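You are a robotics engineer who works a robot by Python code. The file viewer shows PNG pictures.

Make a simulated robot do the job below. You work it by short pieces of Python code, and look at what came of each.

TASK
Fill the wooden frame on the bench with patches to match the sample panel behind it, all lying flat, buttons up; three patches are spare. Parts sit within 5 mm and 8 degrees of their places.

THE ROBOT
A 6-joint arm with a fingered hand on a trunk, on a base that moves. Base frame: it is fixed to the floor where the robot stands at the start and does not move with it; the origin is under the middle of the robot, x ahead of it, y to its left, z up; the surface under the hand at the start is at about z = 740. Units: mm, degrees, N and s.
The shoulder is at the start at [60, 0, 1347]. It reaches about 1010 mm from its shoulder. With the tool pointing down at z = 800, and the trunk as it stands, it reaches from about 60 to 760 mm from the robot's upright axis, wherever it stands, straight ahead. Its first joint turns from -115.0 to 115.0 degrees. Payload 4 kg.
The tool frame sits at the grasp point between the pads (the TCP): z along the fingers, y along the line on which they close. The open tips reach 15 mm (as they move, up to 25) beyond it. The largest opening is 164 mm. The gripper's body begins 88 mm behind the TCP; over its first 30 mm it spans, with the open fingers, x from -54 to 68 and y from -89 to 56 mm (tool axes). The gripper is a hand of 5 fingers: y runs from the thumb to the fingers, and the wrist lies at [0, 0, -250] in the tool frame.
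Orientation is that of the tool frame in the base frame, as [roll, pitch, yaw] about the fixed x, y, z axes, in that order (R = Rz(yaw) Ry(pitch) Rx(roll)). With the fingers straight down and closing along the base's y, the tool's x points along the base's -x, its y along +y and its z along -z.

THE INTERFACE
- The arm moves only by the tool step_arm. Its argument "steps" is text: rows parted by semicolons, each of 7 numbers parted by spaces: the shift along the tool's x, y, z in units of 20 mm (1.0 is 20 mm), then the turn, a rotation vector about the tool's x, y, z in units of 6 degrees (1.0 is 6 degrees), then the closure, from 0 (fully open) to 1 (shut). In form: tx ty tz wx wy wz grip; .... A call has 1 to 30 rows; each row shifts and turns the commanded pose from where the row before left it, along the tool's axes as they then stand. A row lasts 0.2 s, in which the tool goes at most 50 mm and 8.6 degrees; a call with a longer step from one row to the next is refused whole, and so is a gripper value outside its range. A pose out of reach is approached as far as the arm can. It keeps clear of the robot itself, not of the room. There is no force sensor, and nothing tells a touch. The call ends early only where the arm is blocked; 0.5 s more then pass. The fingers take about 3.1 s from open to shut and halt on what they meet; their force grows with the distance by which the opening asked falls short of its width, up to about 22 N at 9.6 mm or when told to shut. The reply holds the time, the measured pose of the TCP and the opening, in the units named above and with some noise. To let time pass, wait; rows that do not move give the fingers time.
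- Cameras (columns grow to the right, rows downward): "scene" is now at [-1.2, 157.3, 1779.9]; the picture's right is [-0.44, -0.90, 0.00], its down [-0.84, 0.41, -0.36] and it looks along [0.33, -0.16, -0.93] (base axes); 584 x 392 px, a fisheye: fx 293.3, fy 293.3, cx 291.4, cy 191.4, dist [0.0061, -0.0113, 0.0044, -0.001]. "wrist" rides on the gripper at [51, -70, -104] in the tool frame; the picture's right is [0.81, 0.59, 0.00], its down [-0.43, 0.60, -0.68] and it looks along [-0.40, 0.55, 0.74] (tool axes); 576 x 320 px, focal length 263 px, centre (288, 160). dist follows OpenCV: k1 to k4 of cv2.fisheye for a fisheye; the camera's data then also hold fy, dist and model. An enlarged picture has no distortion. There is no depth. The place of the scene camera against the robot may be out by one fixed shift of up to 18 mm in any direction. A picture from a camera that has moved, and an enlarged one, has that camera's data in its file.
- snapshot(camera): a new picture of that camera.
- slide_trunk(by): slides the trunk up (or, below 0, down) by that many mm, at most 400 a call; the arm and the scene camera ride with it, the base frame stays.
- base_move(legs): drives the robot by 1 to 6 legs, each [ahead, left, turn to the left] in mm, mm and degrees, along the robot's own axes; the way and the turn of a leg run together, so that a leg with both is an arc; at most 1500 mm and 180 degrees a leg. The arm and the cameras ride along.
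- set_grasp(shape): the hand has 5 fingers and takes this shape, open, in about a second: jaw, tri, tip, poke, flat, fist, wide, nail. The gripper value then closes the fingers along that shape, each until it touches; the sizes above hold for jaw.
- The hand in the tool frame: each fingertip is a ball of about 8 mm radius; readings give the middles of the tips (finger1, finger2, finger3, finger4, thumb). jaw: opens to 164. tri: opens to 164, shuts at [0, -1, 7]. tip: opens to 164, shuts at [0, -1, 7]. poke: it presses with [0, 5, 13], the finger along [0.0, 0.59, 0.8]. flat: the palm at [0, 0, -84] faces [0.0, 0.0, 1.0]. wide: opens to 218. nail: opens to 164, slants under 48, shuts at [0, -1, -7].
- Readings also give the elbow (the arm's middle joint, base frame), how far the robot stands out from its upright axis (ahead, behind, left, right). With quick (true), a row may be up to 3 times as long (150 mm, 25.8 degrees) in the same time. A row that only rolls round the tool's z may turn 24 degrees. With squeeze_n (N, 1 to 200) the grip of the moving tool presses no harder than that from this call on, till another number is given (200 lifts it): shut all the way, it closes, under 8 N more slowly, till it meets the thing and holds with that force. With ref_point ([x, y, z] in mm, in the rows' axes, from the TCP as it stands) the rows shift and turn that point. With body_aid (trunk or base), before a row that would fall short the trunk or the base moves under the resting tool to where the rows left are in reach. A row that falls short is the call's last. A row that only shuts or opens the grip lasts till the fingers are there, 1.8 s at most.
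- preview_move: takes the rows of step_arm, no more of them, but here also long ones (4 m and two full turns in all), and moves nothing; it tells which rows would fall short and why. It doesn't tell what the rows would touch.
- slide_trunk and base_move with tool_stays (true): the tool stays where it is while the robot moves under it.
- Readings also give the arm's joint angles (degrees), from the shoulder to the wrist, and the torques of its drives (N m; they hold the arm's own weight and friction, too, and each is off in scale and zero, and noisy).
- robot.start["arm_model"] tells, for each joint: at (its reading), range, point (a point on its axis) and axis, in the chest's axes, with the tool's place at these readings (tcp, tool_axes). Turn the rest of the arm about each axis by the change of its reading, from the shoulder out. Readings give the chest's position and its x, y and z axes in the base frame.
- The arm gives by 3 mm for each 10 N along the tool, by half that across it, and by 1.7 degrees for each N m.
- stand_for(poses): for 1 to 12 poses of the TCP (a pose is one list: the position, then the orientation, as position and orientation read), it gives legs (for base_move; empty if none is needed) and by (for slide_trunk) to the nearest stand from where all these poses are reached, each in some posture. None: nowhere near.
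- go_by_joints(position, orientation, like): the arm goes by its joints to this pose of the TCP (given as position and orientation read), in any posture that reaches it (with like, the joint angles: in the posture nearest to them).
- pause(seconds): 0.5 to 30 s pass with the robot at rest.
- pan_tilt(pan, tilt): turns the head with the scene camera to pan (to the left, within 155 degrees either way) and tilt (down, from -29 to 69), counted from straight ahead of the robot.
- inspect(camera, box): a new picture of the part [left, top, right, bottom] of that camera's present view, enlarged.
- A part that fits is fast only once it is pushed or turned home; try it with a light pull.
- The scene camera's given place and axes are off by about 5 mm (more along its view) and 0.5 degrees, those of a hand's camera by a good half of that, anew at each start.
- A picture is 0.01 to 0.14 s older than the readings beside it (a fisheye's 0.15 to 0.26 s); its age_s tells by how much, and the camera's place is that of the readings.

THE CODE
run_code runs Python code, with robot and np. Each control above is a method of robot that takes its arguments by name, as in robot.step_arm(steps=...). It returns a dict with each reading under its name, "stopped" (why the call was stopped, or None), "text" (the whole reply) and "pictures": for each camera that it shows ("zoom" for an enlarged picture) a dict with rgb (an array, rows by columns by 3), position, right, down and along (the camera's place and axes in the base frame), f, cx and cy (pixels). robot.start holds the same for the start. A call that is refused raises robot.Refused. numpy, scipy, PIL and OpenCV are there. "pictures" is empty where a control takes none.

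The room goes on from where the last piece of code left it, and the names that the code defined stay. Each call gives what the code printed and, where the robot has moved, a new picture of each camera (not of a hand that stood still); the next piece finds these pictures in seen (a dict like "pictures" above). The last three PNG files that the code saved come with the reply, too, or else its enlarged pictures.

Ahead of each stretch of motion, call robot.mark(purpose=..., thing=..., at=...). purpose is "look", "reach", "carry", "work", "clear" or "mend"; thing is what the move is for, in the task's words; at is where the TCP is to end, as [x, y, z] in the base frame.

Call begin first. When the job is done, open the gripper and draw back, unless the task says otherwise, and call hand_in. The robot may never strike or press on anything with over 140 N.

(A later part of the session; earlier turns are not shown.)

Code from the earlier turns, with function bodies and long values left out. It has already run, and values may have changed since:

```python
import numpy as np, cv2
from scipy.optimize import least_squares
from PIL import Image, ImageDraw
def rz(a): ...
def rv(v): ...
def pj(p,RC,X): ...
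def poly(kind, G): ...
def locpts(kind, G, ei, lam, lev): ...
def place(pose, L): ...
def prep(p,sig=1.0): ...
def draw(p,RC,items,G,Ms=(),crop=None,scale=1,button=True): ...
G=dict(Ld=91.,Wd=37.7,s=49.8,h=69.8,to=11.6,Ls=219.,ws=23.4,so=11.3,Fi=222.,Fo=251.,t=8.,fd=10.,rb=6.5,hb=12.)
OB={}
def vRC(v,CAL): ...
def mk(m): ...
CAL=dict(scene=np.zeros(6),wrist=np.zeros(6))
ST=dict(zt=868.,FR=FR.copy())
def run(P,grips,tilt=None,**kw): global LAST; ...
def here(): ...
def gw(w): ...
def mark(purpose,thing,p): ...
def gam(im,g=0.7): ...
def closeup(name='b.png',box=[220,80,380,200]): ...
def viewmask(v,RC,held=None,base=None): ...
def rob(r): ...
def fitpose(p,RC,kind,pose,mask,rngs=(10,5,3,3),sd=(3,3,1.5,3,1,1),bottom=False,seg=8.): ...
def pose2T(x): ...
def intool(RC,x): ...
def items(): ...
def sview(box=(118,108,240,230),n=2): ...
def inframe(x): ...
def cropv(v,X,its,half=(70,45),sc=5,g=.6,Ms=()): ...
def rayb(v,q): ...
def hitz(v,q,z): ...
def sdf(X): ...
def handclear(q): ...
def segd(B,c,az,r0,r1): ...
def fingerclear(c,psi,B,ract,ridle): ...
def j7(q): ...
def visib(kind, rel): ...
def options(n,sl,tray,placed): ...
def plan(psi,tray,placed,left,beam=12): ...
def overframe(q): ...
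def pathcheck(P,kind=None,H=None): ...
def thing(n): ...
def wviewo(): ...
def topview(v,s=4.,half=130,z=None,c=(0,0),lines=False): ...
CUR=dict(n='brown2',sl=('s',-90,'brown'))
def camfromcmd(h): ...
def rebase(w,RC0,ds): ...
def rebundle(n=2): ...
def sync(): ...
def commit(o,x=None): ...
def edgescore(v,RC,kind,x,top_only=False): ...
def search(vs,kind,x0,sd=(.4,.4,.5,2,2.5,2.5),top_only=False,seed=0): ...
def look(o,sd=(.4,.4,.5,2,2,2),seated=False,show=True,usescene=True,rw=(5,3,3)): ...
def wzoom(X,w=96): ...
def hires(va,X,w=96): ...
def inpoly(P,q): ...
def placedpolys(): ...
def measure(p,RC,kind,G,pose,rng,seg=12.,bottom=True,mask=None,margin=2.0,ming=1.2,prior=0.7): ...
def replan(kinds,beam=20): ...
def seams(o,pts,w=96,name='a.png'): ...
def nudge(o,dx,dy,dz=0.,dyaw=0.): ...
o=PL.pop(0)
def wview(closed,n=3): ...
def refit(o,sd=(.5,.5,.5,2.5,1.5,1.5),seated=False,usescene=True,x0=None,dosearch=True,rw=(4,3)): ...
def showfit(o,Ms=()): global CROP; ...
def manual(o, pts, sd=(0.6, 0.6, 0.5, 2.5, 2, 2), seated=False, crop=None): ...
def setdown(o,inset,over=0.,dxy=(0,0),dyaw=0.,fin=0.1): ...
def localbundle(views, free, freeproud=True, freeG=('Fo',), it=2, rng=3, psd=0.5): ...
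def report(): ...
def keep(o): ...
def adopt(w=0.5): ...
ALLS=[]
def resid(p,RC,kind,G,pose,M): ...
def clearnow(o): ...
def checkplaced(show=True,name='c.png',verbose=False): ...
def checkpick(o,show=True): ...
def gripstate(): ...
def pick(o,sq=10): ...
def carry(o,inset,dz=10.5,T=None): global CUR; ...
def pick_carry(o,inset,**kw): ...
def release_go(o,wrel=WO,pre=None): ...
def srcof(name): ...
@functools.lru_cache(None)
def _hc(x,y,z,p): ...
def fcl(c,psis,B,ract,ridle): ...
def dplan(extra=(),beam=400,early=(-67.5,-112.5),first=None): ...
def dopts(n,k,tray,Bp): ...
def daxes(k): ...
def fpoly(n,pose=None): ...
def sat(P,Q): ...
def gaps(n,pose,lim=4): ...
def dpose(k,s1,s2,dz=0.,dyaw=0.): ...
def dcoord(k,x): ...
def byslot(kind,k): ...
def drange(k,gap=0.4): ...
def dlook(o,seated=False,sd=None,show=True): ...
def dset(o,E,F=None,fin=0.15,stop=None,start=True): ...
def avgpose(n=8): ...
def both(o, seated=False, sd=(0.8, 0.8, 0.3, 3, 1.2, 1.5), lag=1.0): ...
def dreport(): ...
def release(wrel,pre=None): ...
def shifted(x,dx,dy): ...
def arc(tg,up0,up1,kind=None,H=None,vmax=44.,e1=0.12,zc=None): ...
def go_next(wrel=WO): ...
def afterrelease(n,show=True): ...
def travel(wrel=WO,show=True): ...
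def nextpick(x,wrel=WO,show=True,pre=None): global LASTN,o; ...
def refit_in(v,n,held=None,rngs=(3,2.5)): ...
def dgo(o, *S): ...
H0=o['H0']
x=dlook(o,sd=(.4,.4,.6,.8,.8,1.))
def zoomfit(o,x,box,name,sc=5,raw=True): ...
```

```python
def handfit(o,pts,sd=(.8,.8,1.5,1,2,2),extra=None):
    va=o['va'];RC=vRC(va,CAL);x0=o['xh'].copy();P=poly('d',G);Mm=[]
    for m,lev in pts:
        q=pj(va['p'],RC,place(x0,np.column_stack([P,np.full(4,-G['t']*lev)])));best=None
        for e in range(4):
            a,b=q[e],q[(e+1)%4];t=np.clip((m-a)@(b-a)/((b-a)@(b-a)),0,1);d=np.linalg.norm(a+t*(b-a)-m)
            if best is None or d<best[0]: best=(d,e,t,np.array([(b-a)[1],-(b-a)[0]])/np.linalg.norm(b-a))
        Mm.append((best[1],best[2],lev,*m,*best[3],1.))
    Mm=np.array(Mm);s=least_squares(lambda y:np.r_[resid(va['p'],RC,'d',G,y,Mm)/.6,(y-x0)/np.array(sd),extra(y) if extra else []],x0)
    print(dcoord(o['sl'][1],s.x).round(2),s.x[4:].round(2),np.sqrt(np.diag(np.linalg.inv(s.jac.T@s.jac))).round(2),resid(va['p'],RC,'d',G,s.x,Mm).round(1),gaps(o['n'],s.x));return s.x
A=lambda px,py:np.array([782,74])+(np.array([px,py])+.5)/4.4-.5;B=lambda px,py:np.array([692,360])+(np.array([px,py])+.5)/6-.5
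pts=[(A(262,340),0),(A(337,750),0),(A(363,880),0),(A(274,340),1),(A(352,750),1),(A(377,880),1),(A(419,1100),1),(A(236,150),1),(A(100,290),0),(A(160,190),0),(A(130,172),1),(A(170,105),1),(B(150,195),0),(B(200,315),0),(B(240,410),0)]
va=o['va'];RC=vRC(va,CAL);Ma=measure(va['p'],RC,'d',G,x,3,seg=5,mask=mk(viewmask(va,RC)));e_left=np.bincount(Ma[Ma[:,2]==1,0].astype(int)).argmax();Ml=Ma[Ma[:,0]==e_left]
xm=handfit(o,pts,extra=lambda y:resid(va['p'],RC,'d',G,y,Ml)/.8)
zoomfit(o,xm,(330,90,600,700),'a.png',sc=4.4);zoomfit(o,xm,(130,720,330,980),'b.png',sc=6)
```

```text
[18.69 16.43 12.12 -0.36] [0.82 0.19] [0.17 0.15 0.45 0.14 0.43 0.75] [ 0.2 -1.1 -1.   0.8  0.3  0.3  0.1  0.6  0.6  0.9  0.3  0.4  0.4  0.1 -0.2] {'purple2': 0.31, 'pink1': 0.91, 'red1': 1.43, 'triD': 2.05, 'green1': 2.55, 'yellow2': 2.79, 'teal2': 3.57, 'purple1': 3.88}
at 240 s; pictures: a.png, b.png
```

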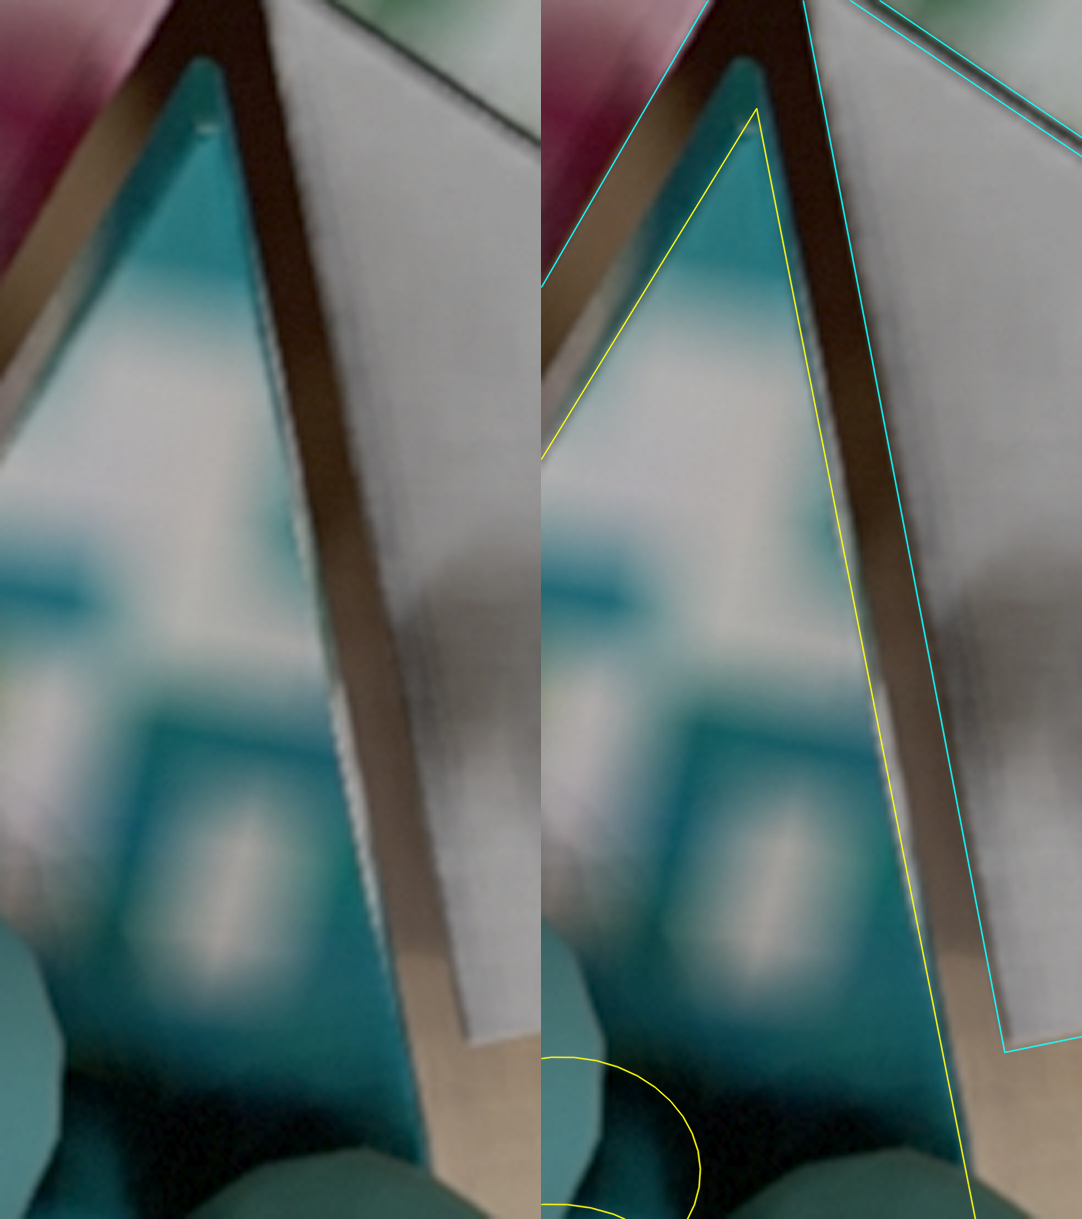

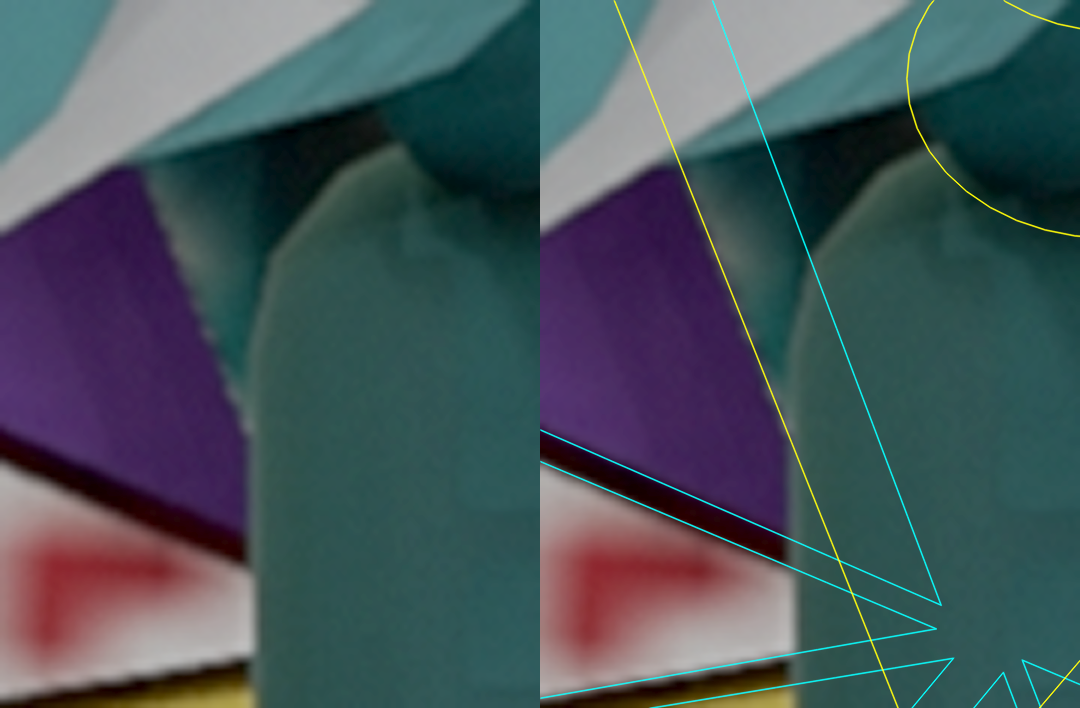

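```python
o['xh']=xm.copy();o['H']=intool(vRC(o['va'],CAL),xm);print(o['H'][1].round(2))
FIX=(.06,.06,.06,.1,.15,.15)
dgo(o,(17.4,17.5,11.0,-.2),(17.4,17.5,8.6,-.2))
x=dlook(o,sd=FIX);zoomfit(o,x,(330,90,600,700),'c.png',sc=4.4)
```

```text
[ 0.32 -0.31 15.29]
t 240.3 rows 3 cmd [649.46 568.93 906.97 158.01] meas-cmd [-0.28  0.46  0.33] [ 0.06 -0.13  0.29] w 13.3  
wrist [-0.53  0.15 -0.46 -0.03 -0.01 -0.18] 125 0.52
prior  [-42.34 -17.12  10.59  22.62   0.76   0.29] 
search [-42.31 -17.17  10.58  22.8    0.61   0.25] 3.8 
fit    [-42.29 -17.19  10.59  22.79   0.74   0.28] [0.06 0.05 0.07 0.1  0.18 0.18] [0.99] [17] scene loc 125 0.45
off slot [1.44 0.92 8.59 0.29]
s1,s2,dz,yaw [17.19 17.75  8.59  0.29] {'triD': 1.05, 'purple2': 1.56, 'teal2': 1.59, 'purple1': 1.9, 'pink1': 2.23, 'green1': 2.38, 'yellow2': 2.65, 'red1': 2.87}
at 240 s; pictures: scene, wrist, a.png, b.png, c.png
```

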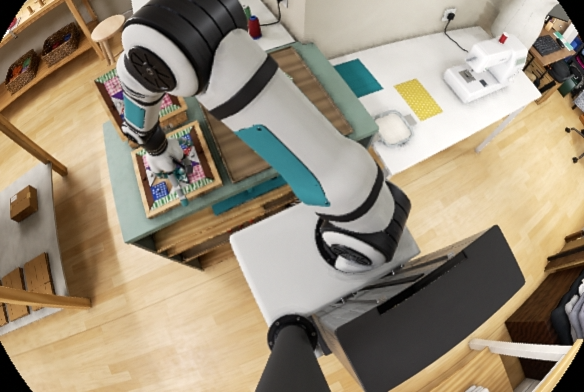

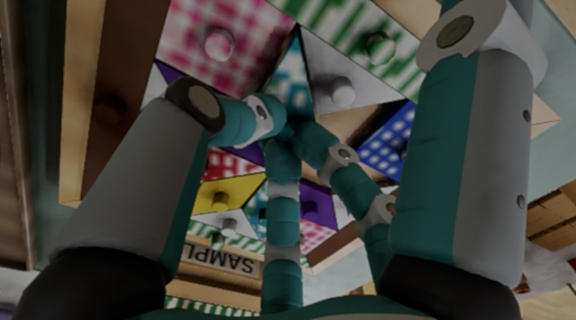

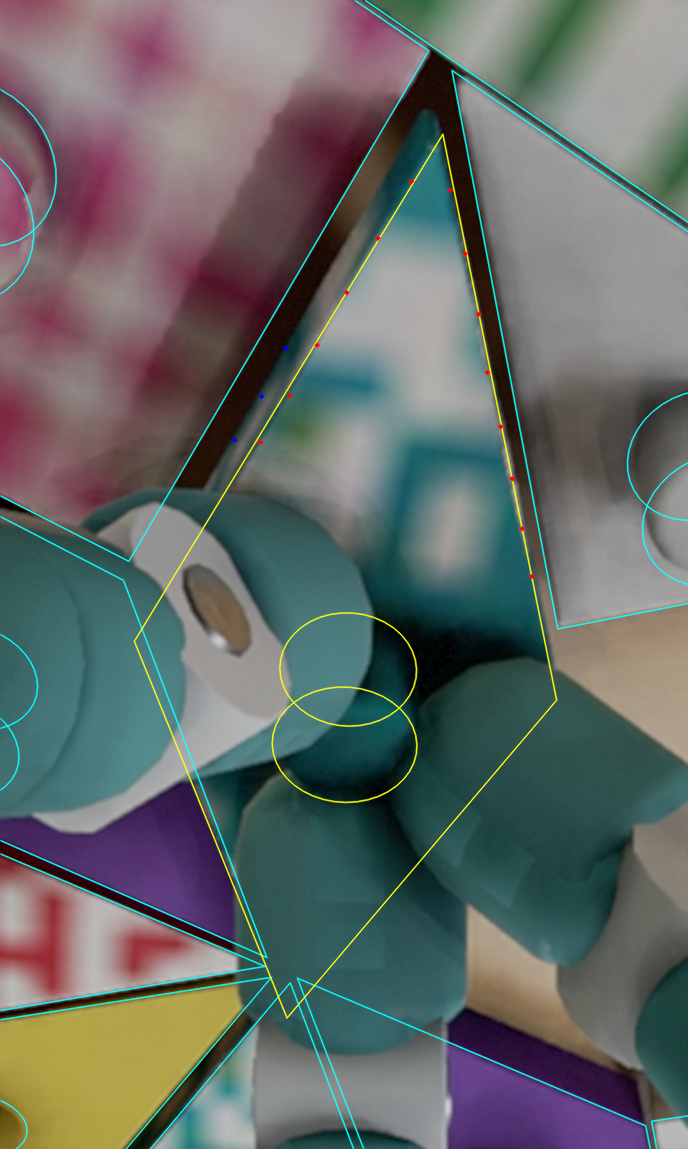

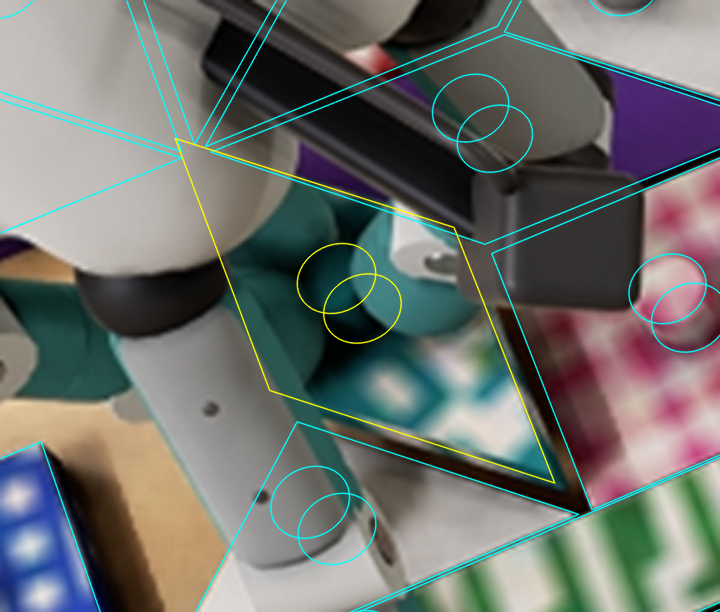

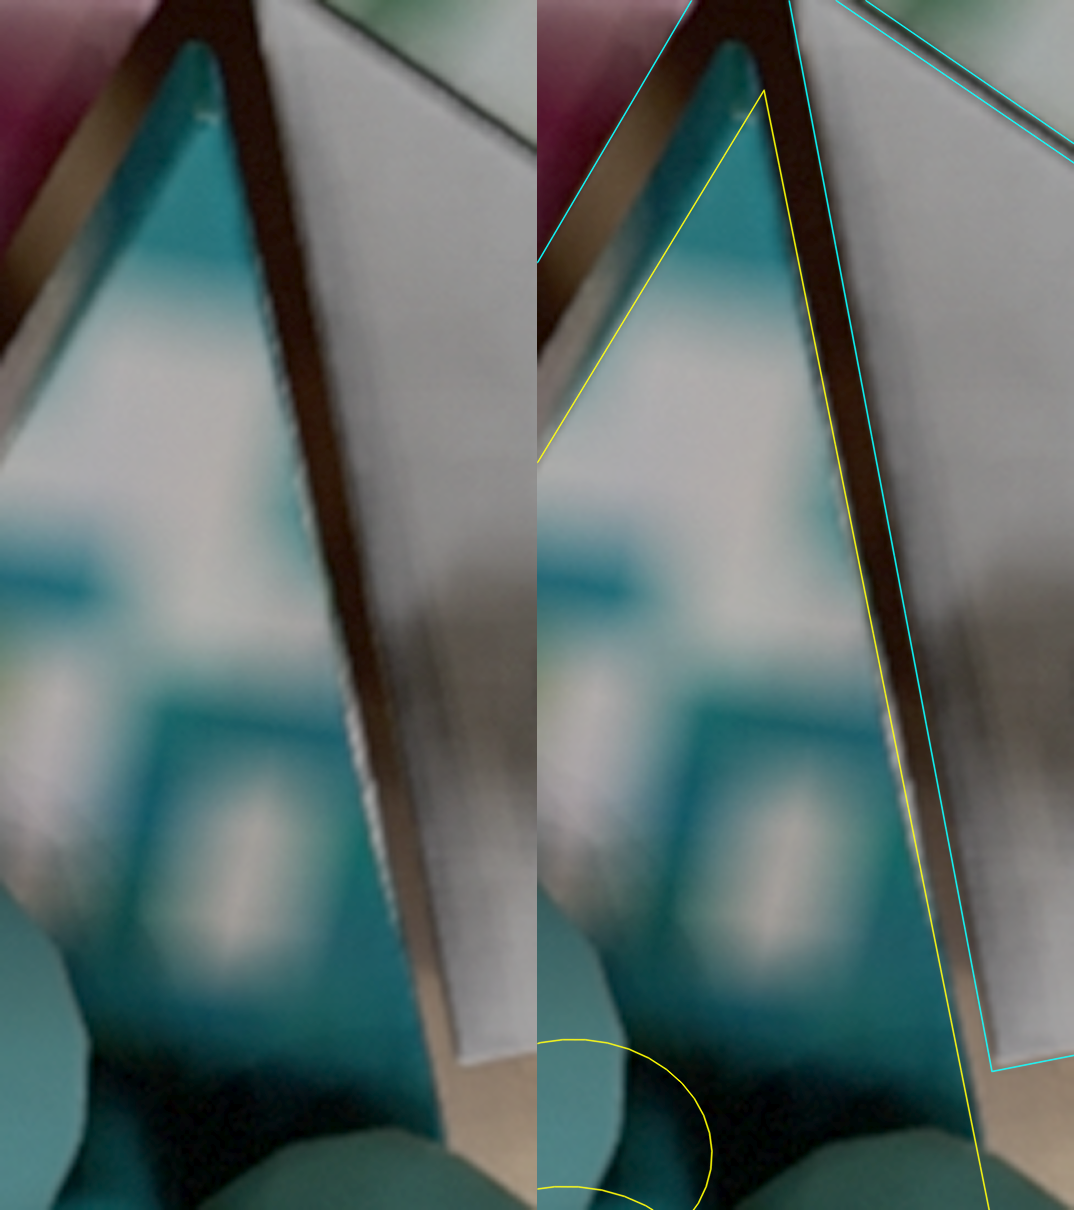

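```python
vA,vB=o['views'][-2][0],o['views'][-1][0]
a=gam(vA['p']['rgb'][20:560,620:960]);b=gam(vB['p']['rgb'][20:560,620:960])
ga,gb=a.mean(-1),b.mean(-1);c=np.dstack([ga,gb,gb]).astype(np.uint8)
Image.fromarray(cv2.resize(np.hstack([a,b,c]),None,fx=1.9,fy=1.9,interpolation=cv2.INTER_CUBIC)).save('a.png');print(CROP,gripstate(),LAST['fingertips'])
```

```text
(array([630,  38]), np.float64(2.2186136623697883)) (array([11.53776408, 10.81665383, 11.1       ]), array([5.2, 5.8, 4.7])) [[99.8, -31.9, 0.0], [6.4, 9.6, 5.2], [-6.0, 9.0, 5.8], [-88.7, -28.5, 5.3], [0.0, -11.1, 4.7]]
at 240 s; pictures: a.png
```

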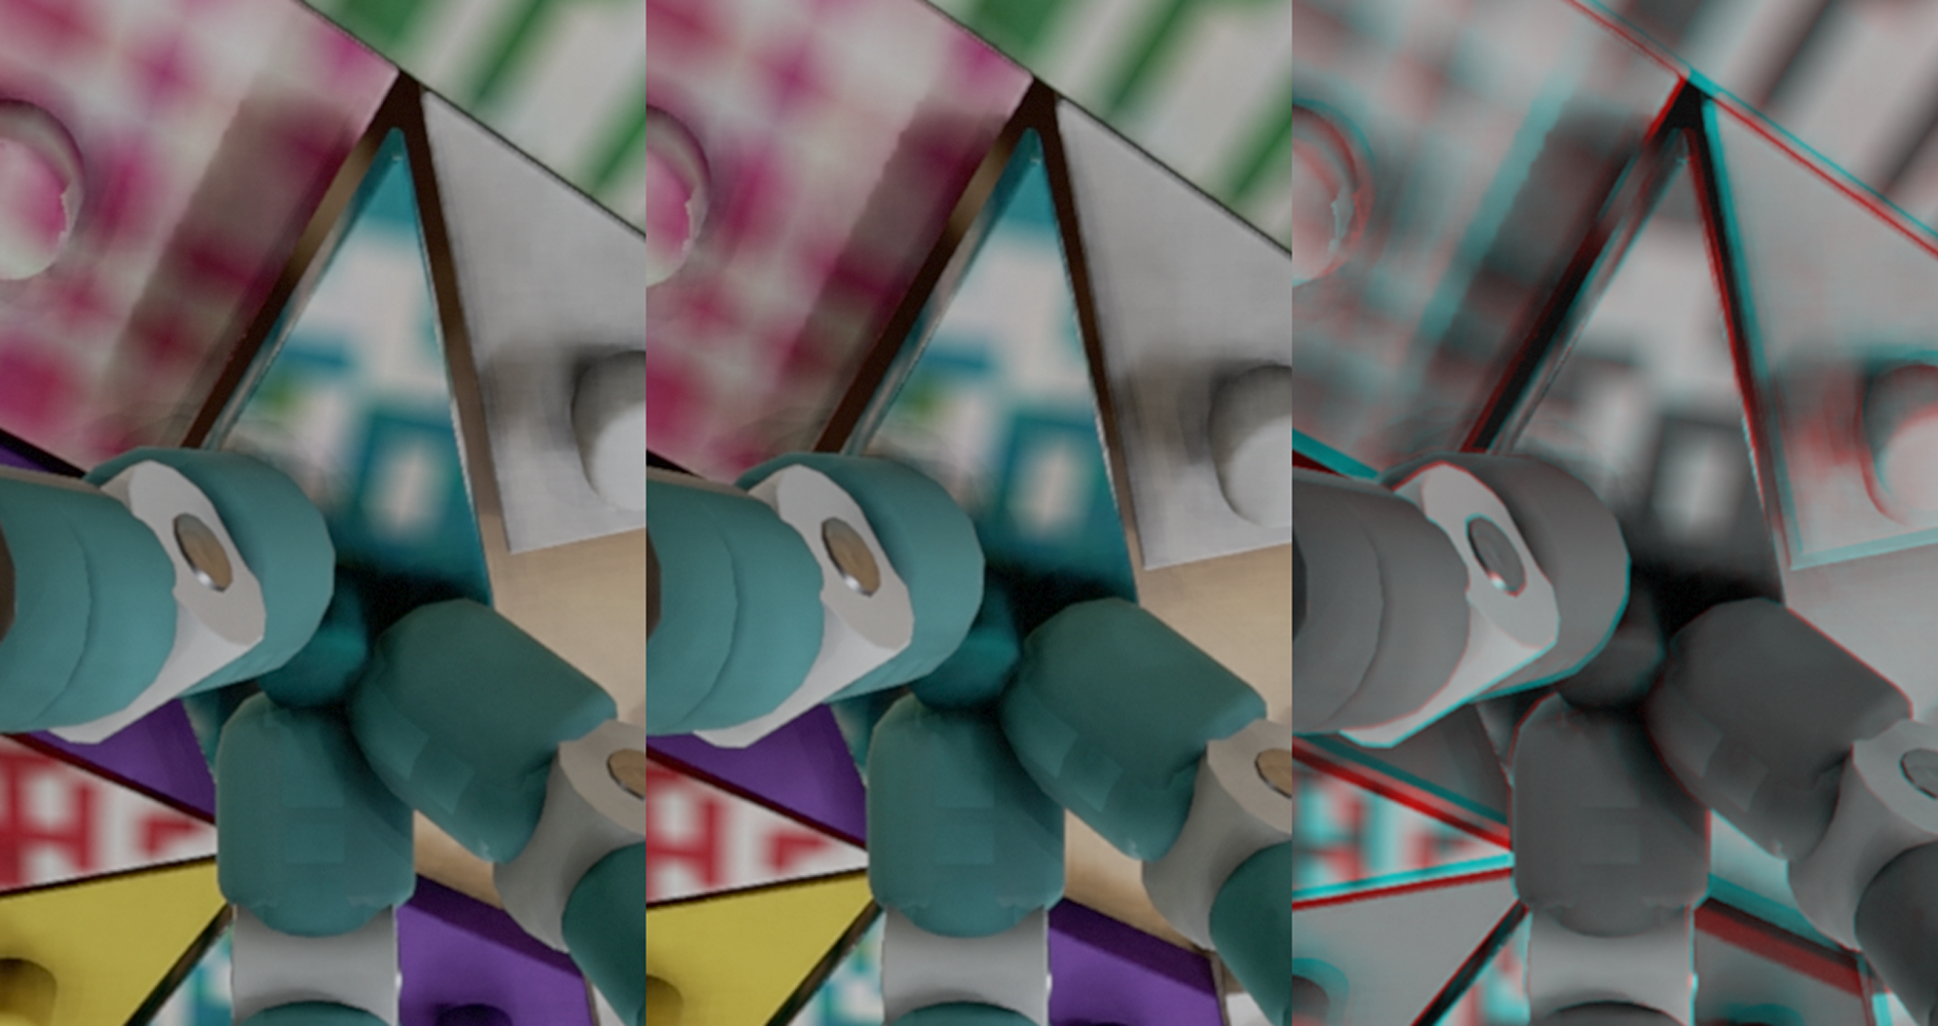

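```python
src26='''
def silfit(o,x=None,sd=(.8,.8,.8,1.5,1.5,1.5),rngs=(5,3,2.5),seated=False,mask=None):
    # fit to the outer silhouette (lower edge where the side face shows), and to the top edge where that is well apart
    va=o['va'];p=va['p'];RC=vRC(va,CAL);x=(o['xh'] if x is None else x).copy();x0=x.copy();im=prep(p);P=poly('d',G);mk_=va['mask0'] if mask is None else mask
    for rng in rngs:
        M=[];Rr=pose2T(x)[0]
        for e in range(4):
            d=P[(e+1)%4]-P[e];nw=Rr@np.array([d[1],-d[0],0])/np.linalg.norm(d)
            for t in np.arange(.08,.97,.07):
                X=place(x,locpts('d',G,np.array([e]*3),np.array([t-.035,t,t+.035]),np.zeros(3)));q5=pj(p,RC,np.vstack([X,X[1]+nw,X[1]-Rr[:,2]*G['t']]))
                u=q5[2]-q5[0];u/=np.linalg.norm(u);nn=np.array([u[1],-u[0]]);nn*=np.sign((q5[3]-q5[1])@nn);side=(q5[4]-q5[1])@nn
                for lev in ([0] if side<=0 else [1] if side<6 else [0,1]):
                    q=pj(p,RC,X-Rr[:,2]*G['t']*lev);qi=np.round(np.vstack([q+nn*rng,q-nn*rng])).astype(int)
                    if (qi<0).any() or mk_[qi[:,1],qi[:,0]].any(): continue
                    s=np.linspace(0,1,10);oo=np.arange(-rng-1,rng+1.01,.5);pts=q[0]+s[:,None,None]*(q[2]-q[0])+oo[None,:,None]*nn
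                    v=cv2.remap(im,pts[...,0].astype(np.float32),pts[...,1].astype(np.float32),cv2.INTER_LINEAR);dv=v[:,:-2]-v[:,2:];oo=oo[1:-1]
                    g=np.sqrt(np.linalg.norm(np.maximum(dv,0) if lev==0 and side>0 else dv,axis=-1)).mean(0)**2;sc=g*np.exp(-.5*(oo/rng/.9)**2)
                    pk=[i for i in range(1,len(g)-1) if g[i]>=g[i-1] and g[i]>g[i+1]]
                    if not pk: continue
                    i=max(pk,key=lambda i:sc[i])
                    if g[i]<1.5: continue
                    m=q[1]+(oo[i]+.25*(g[i-1]-g[i+1])/(g[i-1]-2*g[i]+g[i+1]))*nn;M.append((e,t,lev,*m,*nn,min(1,g[i]/10)**.5))
        M=np.array(M);s=least_squares(lambda y:np.r_[rob(resid(p,RC,'d',G,y,M)/.7),(y-x0)/np.array(sd)],x);x=s.x
    print('sil',dcoord(o['sl'][1],x).round(2),x[4:].round(2),np.sqrt(np.diag(np.linalg.inv(s.jac.T@s.jac))).round(2),np.bincount(M[:,0].astype(int),minlength=4),round(float(np.sqrt(np.mean(resid(p,RC,'d',G,x,M)**2))),2),gaps(o['n'],x),'hz',intool(RC,x)[1].round(2))
    o.update(xh=x,H=intool(RC,x));showfit(o,[M]);return x
'''
open('tk26.py','w').write(src26);exec(src26)
m=o['va']['mask0'].copy();m[385:432,708:736]=0
xs_=x.copy();xs_[3]+=1.0
xm=silfit(o,xs_,sd=(1,1,1.5,2,2.5,2.5),mask=m);y,Ms=both(o,sd=(1,1,1.5,2,2.5,2.5),lag=.2);zoomfit(o,xm,(330,90,600,700),'c.png',sc=4.4)
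```

```text
sil [17.01 18.17  9.28  1.17] [-3.91  0.71] [0.28 0.2  0.69 0.17 0.78 0.93] [ 0 11 16  2] 0.42 {'triD': 0.54, 'pink1': 1.77, 'purple2': 1.87, 'teal2': 1.97, 'green1': 2.24, 'purple1': 2.42, 'yellow2': 3.75, 'red1': 3.94} hz [ 0.7  -0.35 14.6 ]
both [17.21 18.27 10.21  1.35] [-2.81  1.73  0.04] [0.24 0.21 1.   0.21 1.11 1.3  0.2 ] 19 6 {'triD': 0.41, 'pink1': 1.44, 'green1': 1.95, 'purple2': 1.95, 'teal2': 2.22, 'purple1': 2.83, 'yellow2': 4.0}
at 240 s; pictures: a.png, b.png, c.png
```

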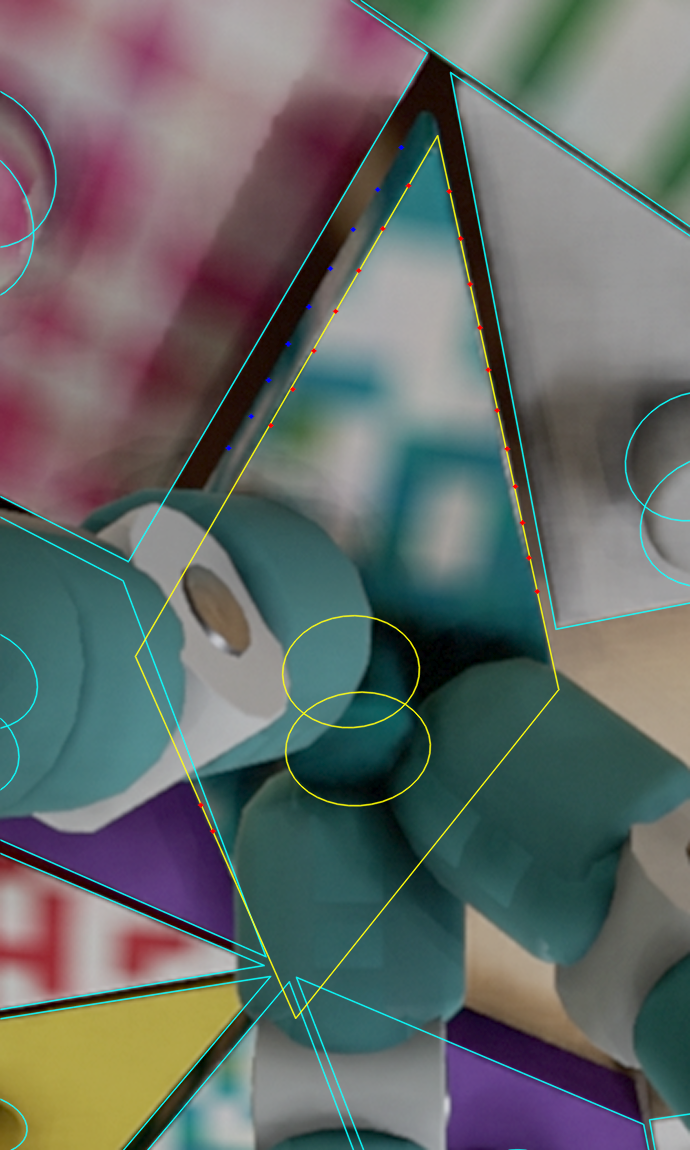

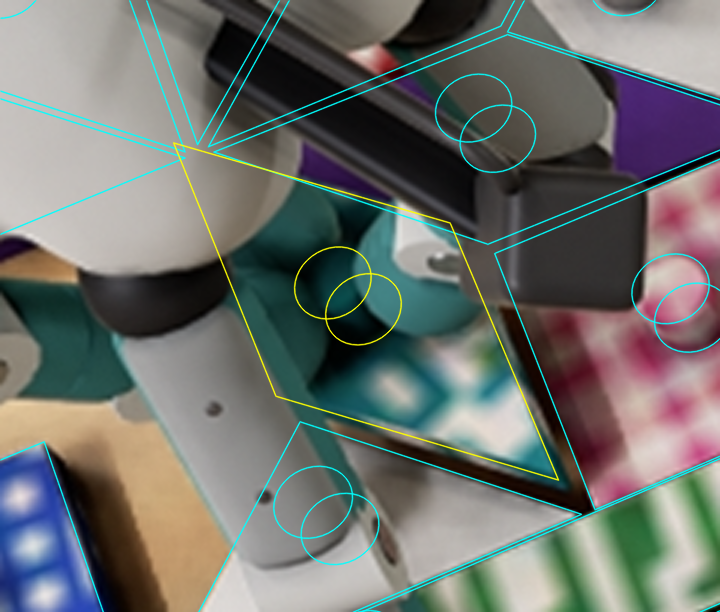

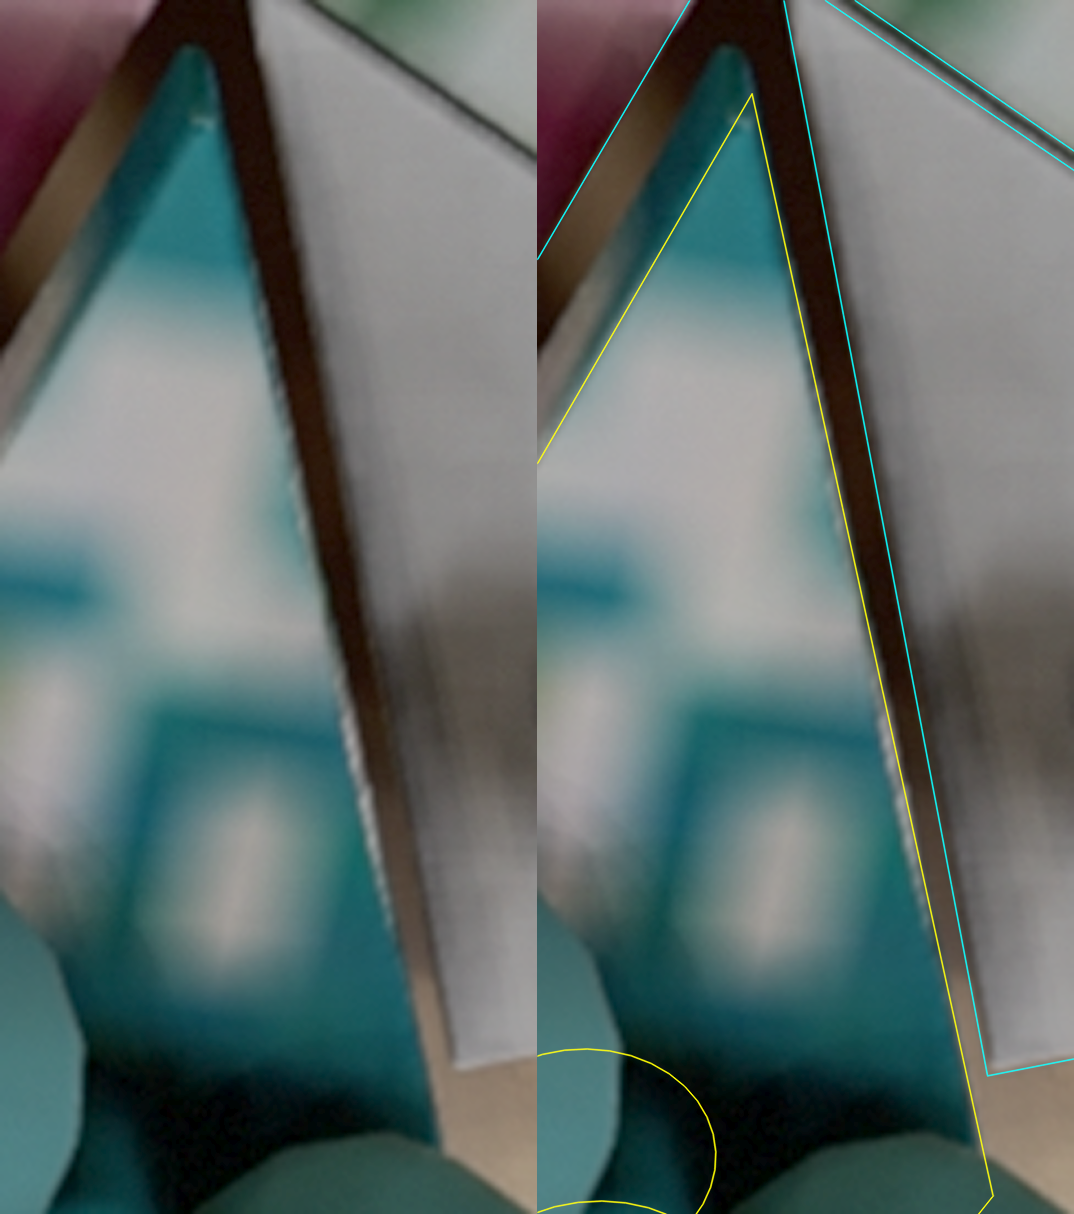

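```python
xg=np.r_[dpose(-157.5,17.1,17.8,8.9,0.8),0,0];xg[3]=xm[3]-0.37;o['xh']=xg;o['H']=intool(vRC(o['va'],CAL),xg)
dgo(o,(17.1,17.7,6.8,.4),(17.1,17.7,4.2,.3))
x=dlook(o,sd=(.3,.3,.3,1,.5,.5),seated=True);print(gripstate());zoomfit(o,x,(330,90,600,700),'c.png',sc=4.4)
```

```text
t 241.0 rows 3 cmd [649.6  568.93 902.27 157.5 ] meas-cmd [-0.19  0.97  2.13] [-0.13 -0.05  0.2 ] w 13.3  
wrist [ 0.11  0.29 -0.06  0.07 -0.05 -0.17] 120 0.54
prior  [-42.26 -16.55   5.86  22.76  -0.04   0.09] 
search [-42.44 -16.13   5.96  23.41   0.22   0.22] 5.2 
fit    [-42.13 -16.11   5.98  23.46  -0.1    0.22] [0.13 0.13 0.34 0.19 0.6  0.55] [0.39] [14] scene loc 127 0.45
off slot [1.6  2.   3.98 0.96]
s1,s2,dz,yaw [16.11 18.39  3.98  0.96] {'triD': 0.35, 'purple1': 1.78, 'teal2': 2.02, 'purple2': 2.13, 'green1': 2.75, 'pink1': 2.82, 'yellow2': 3.8, 'red1': 4.0}
(array([11.53776408, 10.81665383, 11.1       ]), array([5.2, 5.8, 4.7]))
at 241 s; pictures: scene, wrist, a.png, b.png, c.png
```

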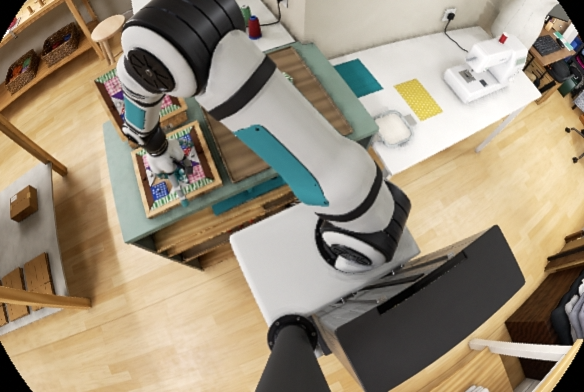

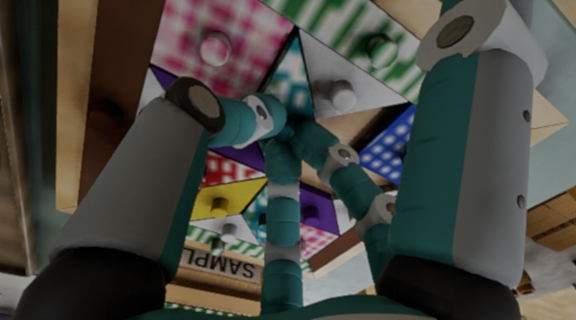

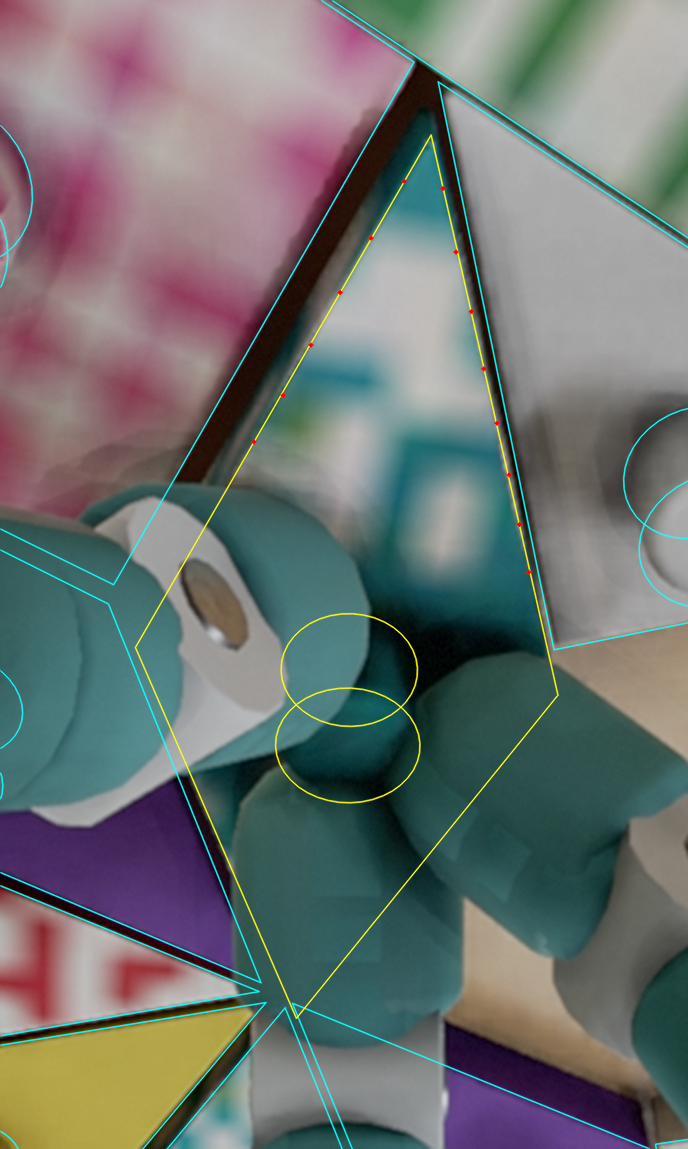

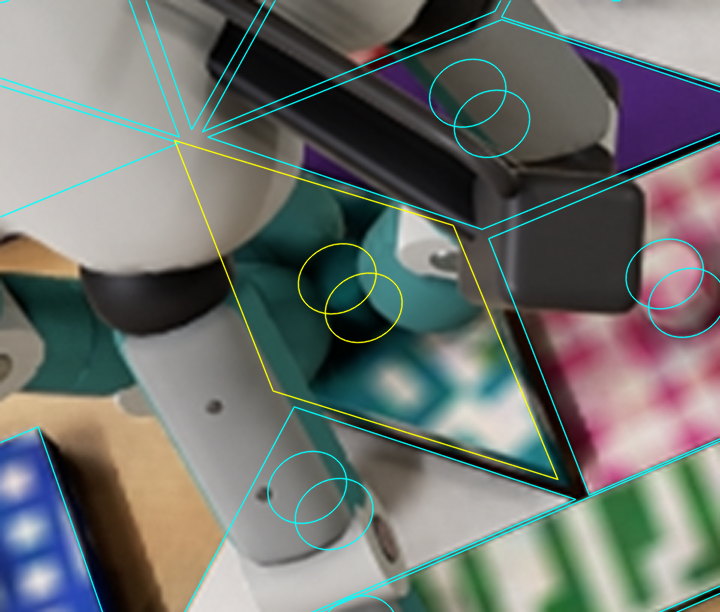

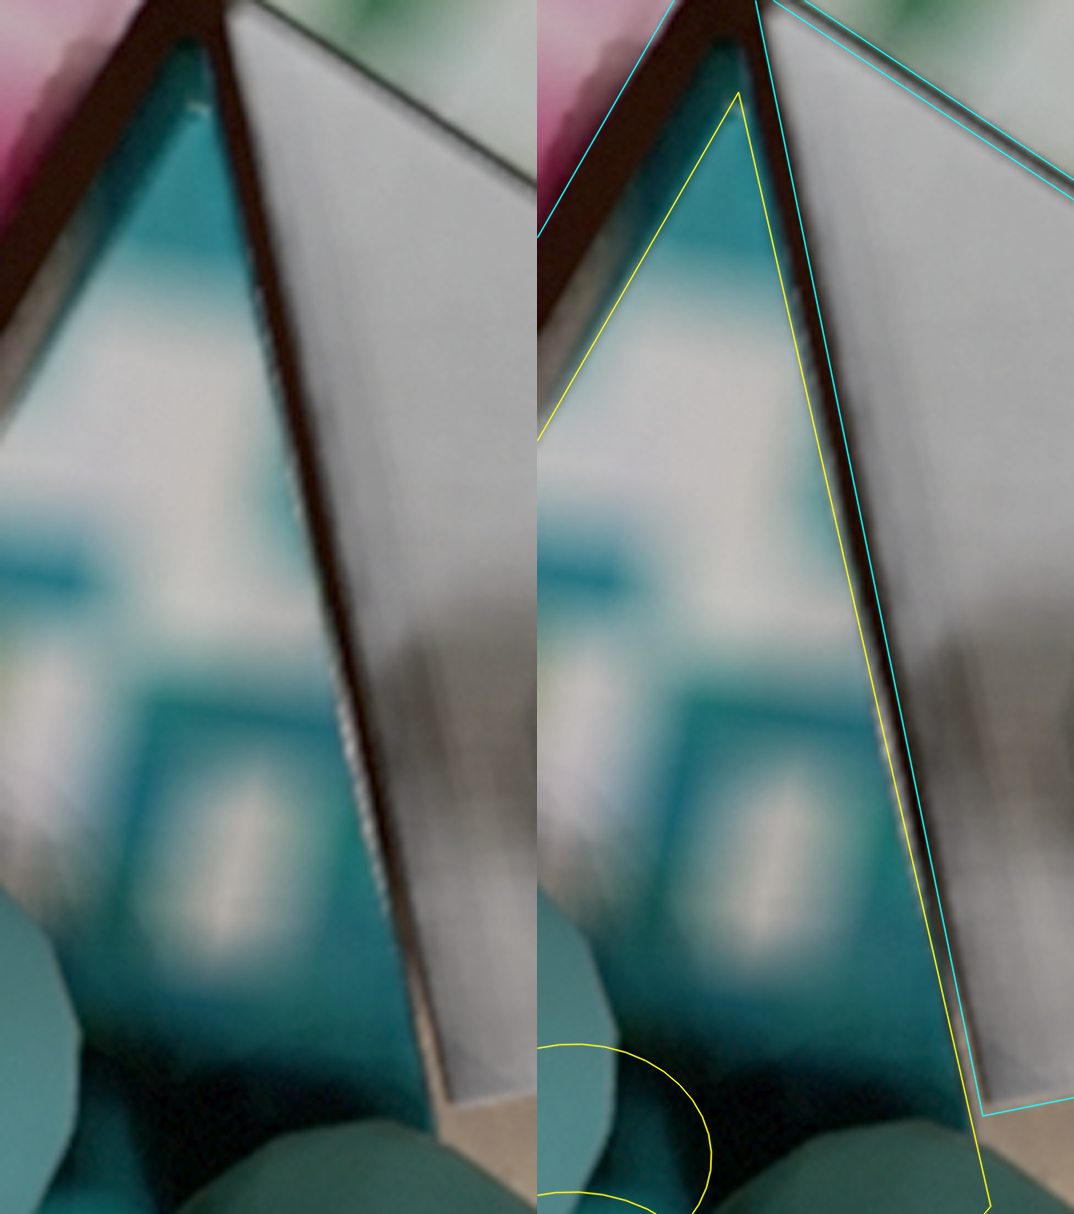

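```python
dgo(o,(17.6,17.9,2.7,.3),(19.2,17.6,1.3,0),(19.2,17.6,0.1,0))
x=dlook(o,seated=True);y,Ms=both(o,seated=True,sd=(.5,.5,.5,1.5,1,1.5),lag=.2);print(gripstate())
```

```text
t 242.0 rows 4 cmd [647.66 565.83 898.38 156.54] meas-cmd [0.2  0.51 1.52] [-0.09  0.04  0.26] w 12.7  
wrist [-0.2   0.85 -0.04  0.13  0.03 -0.31] 106 0.51
prior  [-43.74 -19.19   2.38  22.66  -0.15   0.28] 
search [-44.72 -19.8    2.3   22.71  -0.27   1.26] 5.0 
fit    [-44.01 -19.14   2.36  22.72  -0.11   0.42] [0.2  0.15 0.24 0.22 0.95 1.2 ] [0.46] [14] scene loc 124 0.45
off slot [-0.28 -1.02  0.36  0.22]
s1,s2,dz,yaw [19.14 17.59  0.36  0.22] {'pink1': 0.34, 'green1': 0.64, 'triD': 1.22, 'purple2': 1.39, 'teal2': 3.59, 'red1': 3.69, 'purple1': 3.88}
both [19.12 17.54  0.29  0.16] [-0.19  0.15 -0.01] [0.2  0.17 0.45 0.23 0.98 1.13 0.2 ] 13 3 {'pink1': 0.39, 'green1': 0.71, 'triD': 1.27, 'purple2': 1.35, 'red1': 3.59, 'teal2': 3.62, 'purple1': 3.92}
(array([11.53776408, 10.81665383, 11.90042016]), array([5.2, 5.8, 5.1]))
at 242 s; pictures: scene, wrist, a.png, b.png
```

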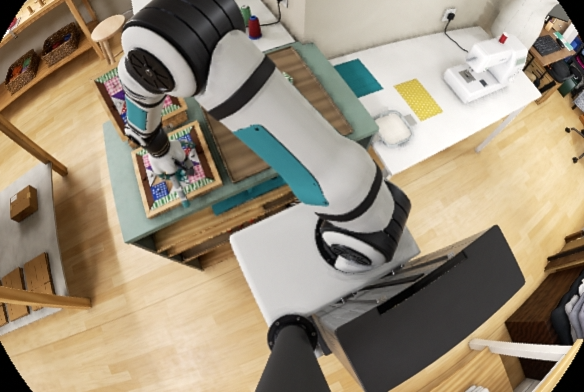

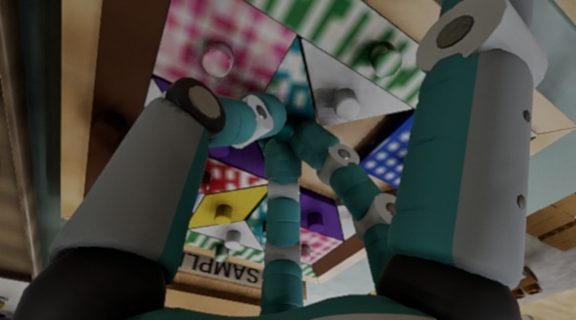

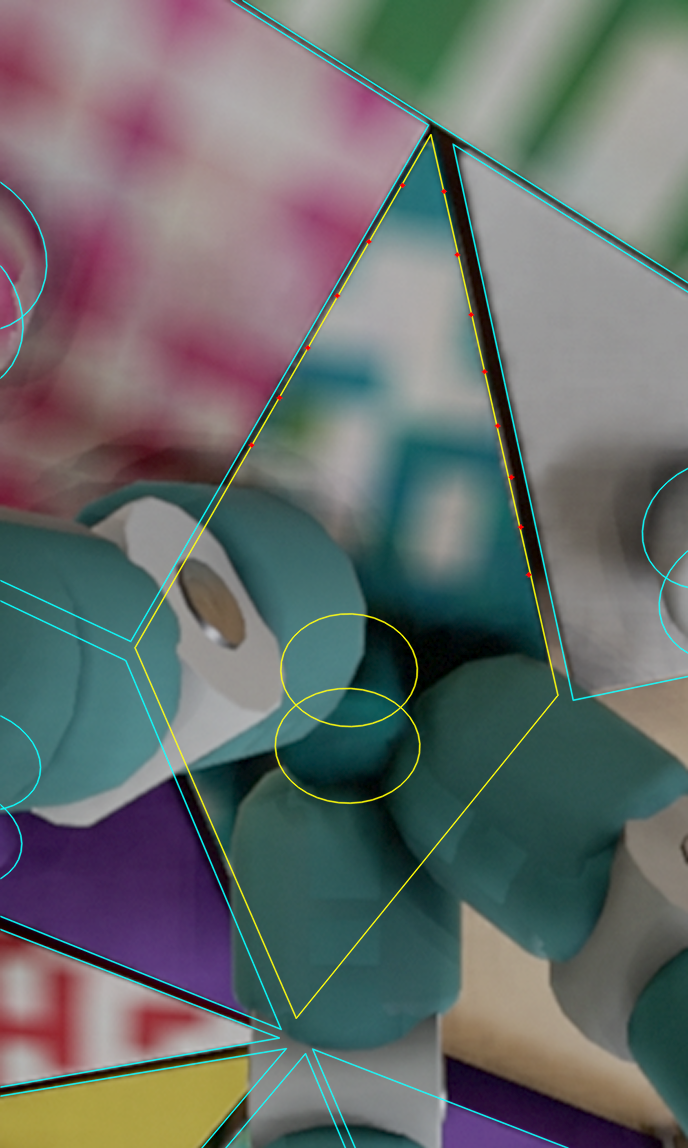

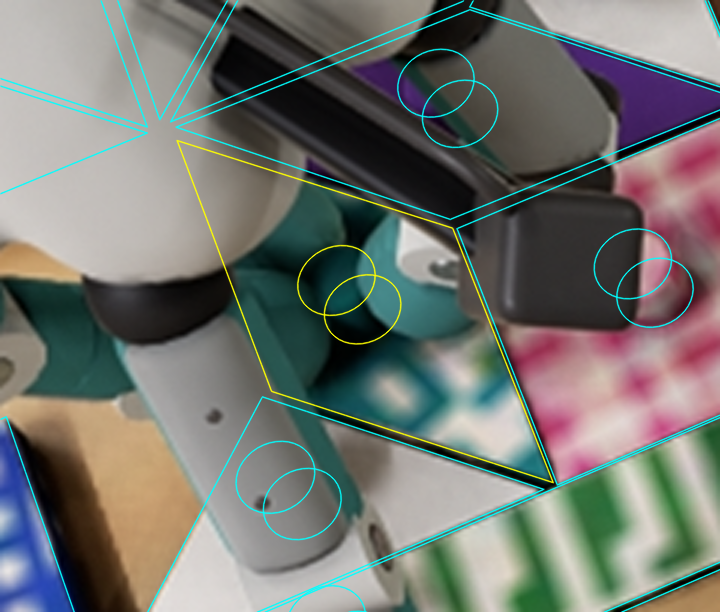

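```python
src27='''
def release(wrel,pre=None):
    h=here();rows=[];g=[];up=float(np.clip(0.7-(inframe(CUR['xh'])[2]-ST['proud']),0,0.45))+CUR.get('up',0.);h=h+[0,0,up,0]
    if pre is not None: h=h+np.r_[rz(ST['FR'][3])@[pre[0],pre[1],0],0];rows+=[h,h];g+=[1.,1.]
    mark('clear',thing(CUR['n']),h+[0,0,14,0]);n=2 if up>0 and pre is None else 1;run(rows+[h]*n,g+[gw(wrel)]*n);print('released',gripstate()[0].round(1),gripstate()[1])
'''
open('tk27.py','w').write(src27);exec(src27)
o['up']=1.0
nextpick((x+y)/2,wrel=22)
vs=ALLS[-1][0];RCs=vRC(vs,CAL)
for n in ('orange','grey','greend','red2'):
    xx,M,sd,r2=fitpose(vs['p'],RCs,OB[n]['kind'],OB[n]['pose'],vs['mask'],rngs=(4,2.5),sd=(2,2,.02,2,.02,.02));print(n,(xx[:4]-OB[n]['pose']).round(2),len(M),round(r2,2))
```

```text
t 242.9 rows 2 cmd [647.66 565.83 899.72 156.54] meas-cmd [0.36 0.36 0.68] [-0.09  0.04  0.26] w 15.8  
released [14.4 13.9 14. ] [5.9 5.9 4.4]
released teal1 [19.27 17.24  0.   -0.13] kept [19.13 17.56 -0.    0.19] 16 0.87 [0.1  0.1  0.16] loc 131 0.52
NEXT yellow1 ('d', 157.5, 'yellow')
path ok (99.8, 99.0, 30) bow 0
t 245.6 rows 11 cmd [627.62 315.79 889.52 106.79] meas-cmd [-0.41  0.56  1.08] [-0.25  0.13  0.01] w 23.3  
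located [-0.16 -0.14  0.53 -0.12 -0.23 -0.23] 41 0.41 true-cmd [ 0.21 -0.84 -0.3 ] | patch moved [-0.17 -0.15 -0.01 -0.04] 28 | in tool [ 0.86 -0.04 15.76]
grasp offset [ 0.86 -0.14 -0.54]
   teal1 -157.5 off slot [-0.09 -1.01 -0.28] vs kept [ 0.14  0.01 -0.47] 32 0.66
   brown1 90 off slot [-0.2   0.72  0.24] vs kept [0.25 0.67 0.24] 38 0.48
   green2 0 off slot [ 0.82  0.52 -0.27] vs kept [ 0.91  0.17 -0.27] 38 0.82
   brown2 -90 off slot [ 0.5  -0.48  0.3 ] vs kept [-0.1  -0.53  0.3 ] 37 0.73
teal1 -157.5 [19.13 17.56 -0.    0.19] scene [19.12 17.46 -0.   -0.28] {'pink1': 0.36, 'green1': 0.67, 'triD': 1.24, 'purple2': 1.37}
purple1 67.5 [18.39 18.21 -0.    0.17] scene [18.25 18.16 -0.   -0.03] {'brown1': 0.44, 'triA': 0.51, 'teal2': 0.97, 'pink2': 1.0, 'purple2': 2.46}
red1 -67.5 [18.79 17.51 -0.    0.01] scene [18.87 17.51 -0.    0.07] {'blue2': 0.53, 'brown2': 0.98, 'yellow2': 1.26, 'purple2': 1.31, 'triC': 1.5}
purple2 -112.5 [17.67 18.51 -0.   -0.67] scene [17.68 18.6  -0.   -0.55] {'triC': 0.45, 'brown2': 0.89, 'red1': 1.31, 'teal1': 1.37, 'pink1': 1.39, 'purple1': 2.46}
teal2 22.5 [19.09 17.71 -0.   -0.24] scene [19.13 17.48 -0.   -0.15] {'green2': 0.27, 'pink2': 0.48, 'triB': 0.95, 'purple1': 0.97, 'yellow2': 2.2}
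yellow2 -22.5 [18.12 18.44 -0.   -0.72] scene [18.28 18.37 -0.   -0.81] {'green2': 0.5, 'blue2': 0.68, 'triB': 0.89, 'red1': 1.26, 'teal2': 2.2}
orange [0. 0. 0. 0.] 0 99
grey [0. 0. 0. 0.] 1 99
greend [0. 0. 0. 0.] 0 99
red2 [0. 0. 0. 0.] 0 99
at 246 s; pictures: scene, wrist, b.png, a.png, c.png
```

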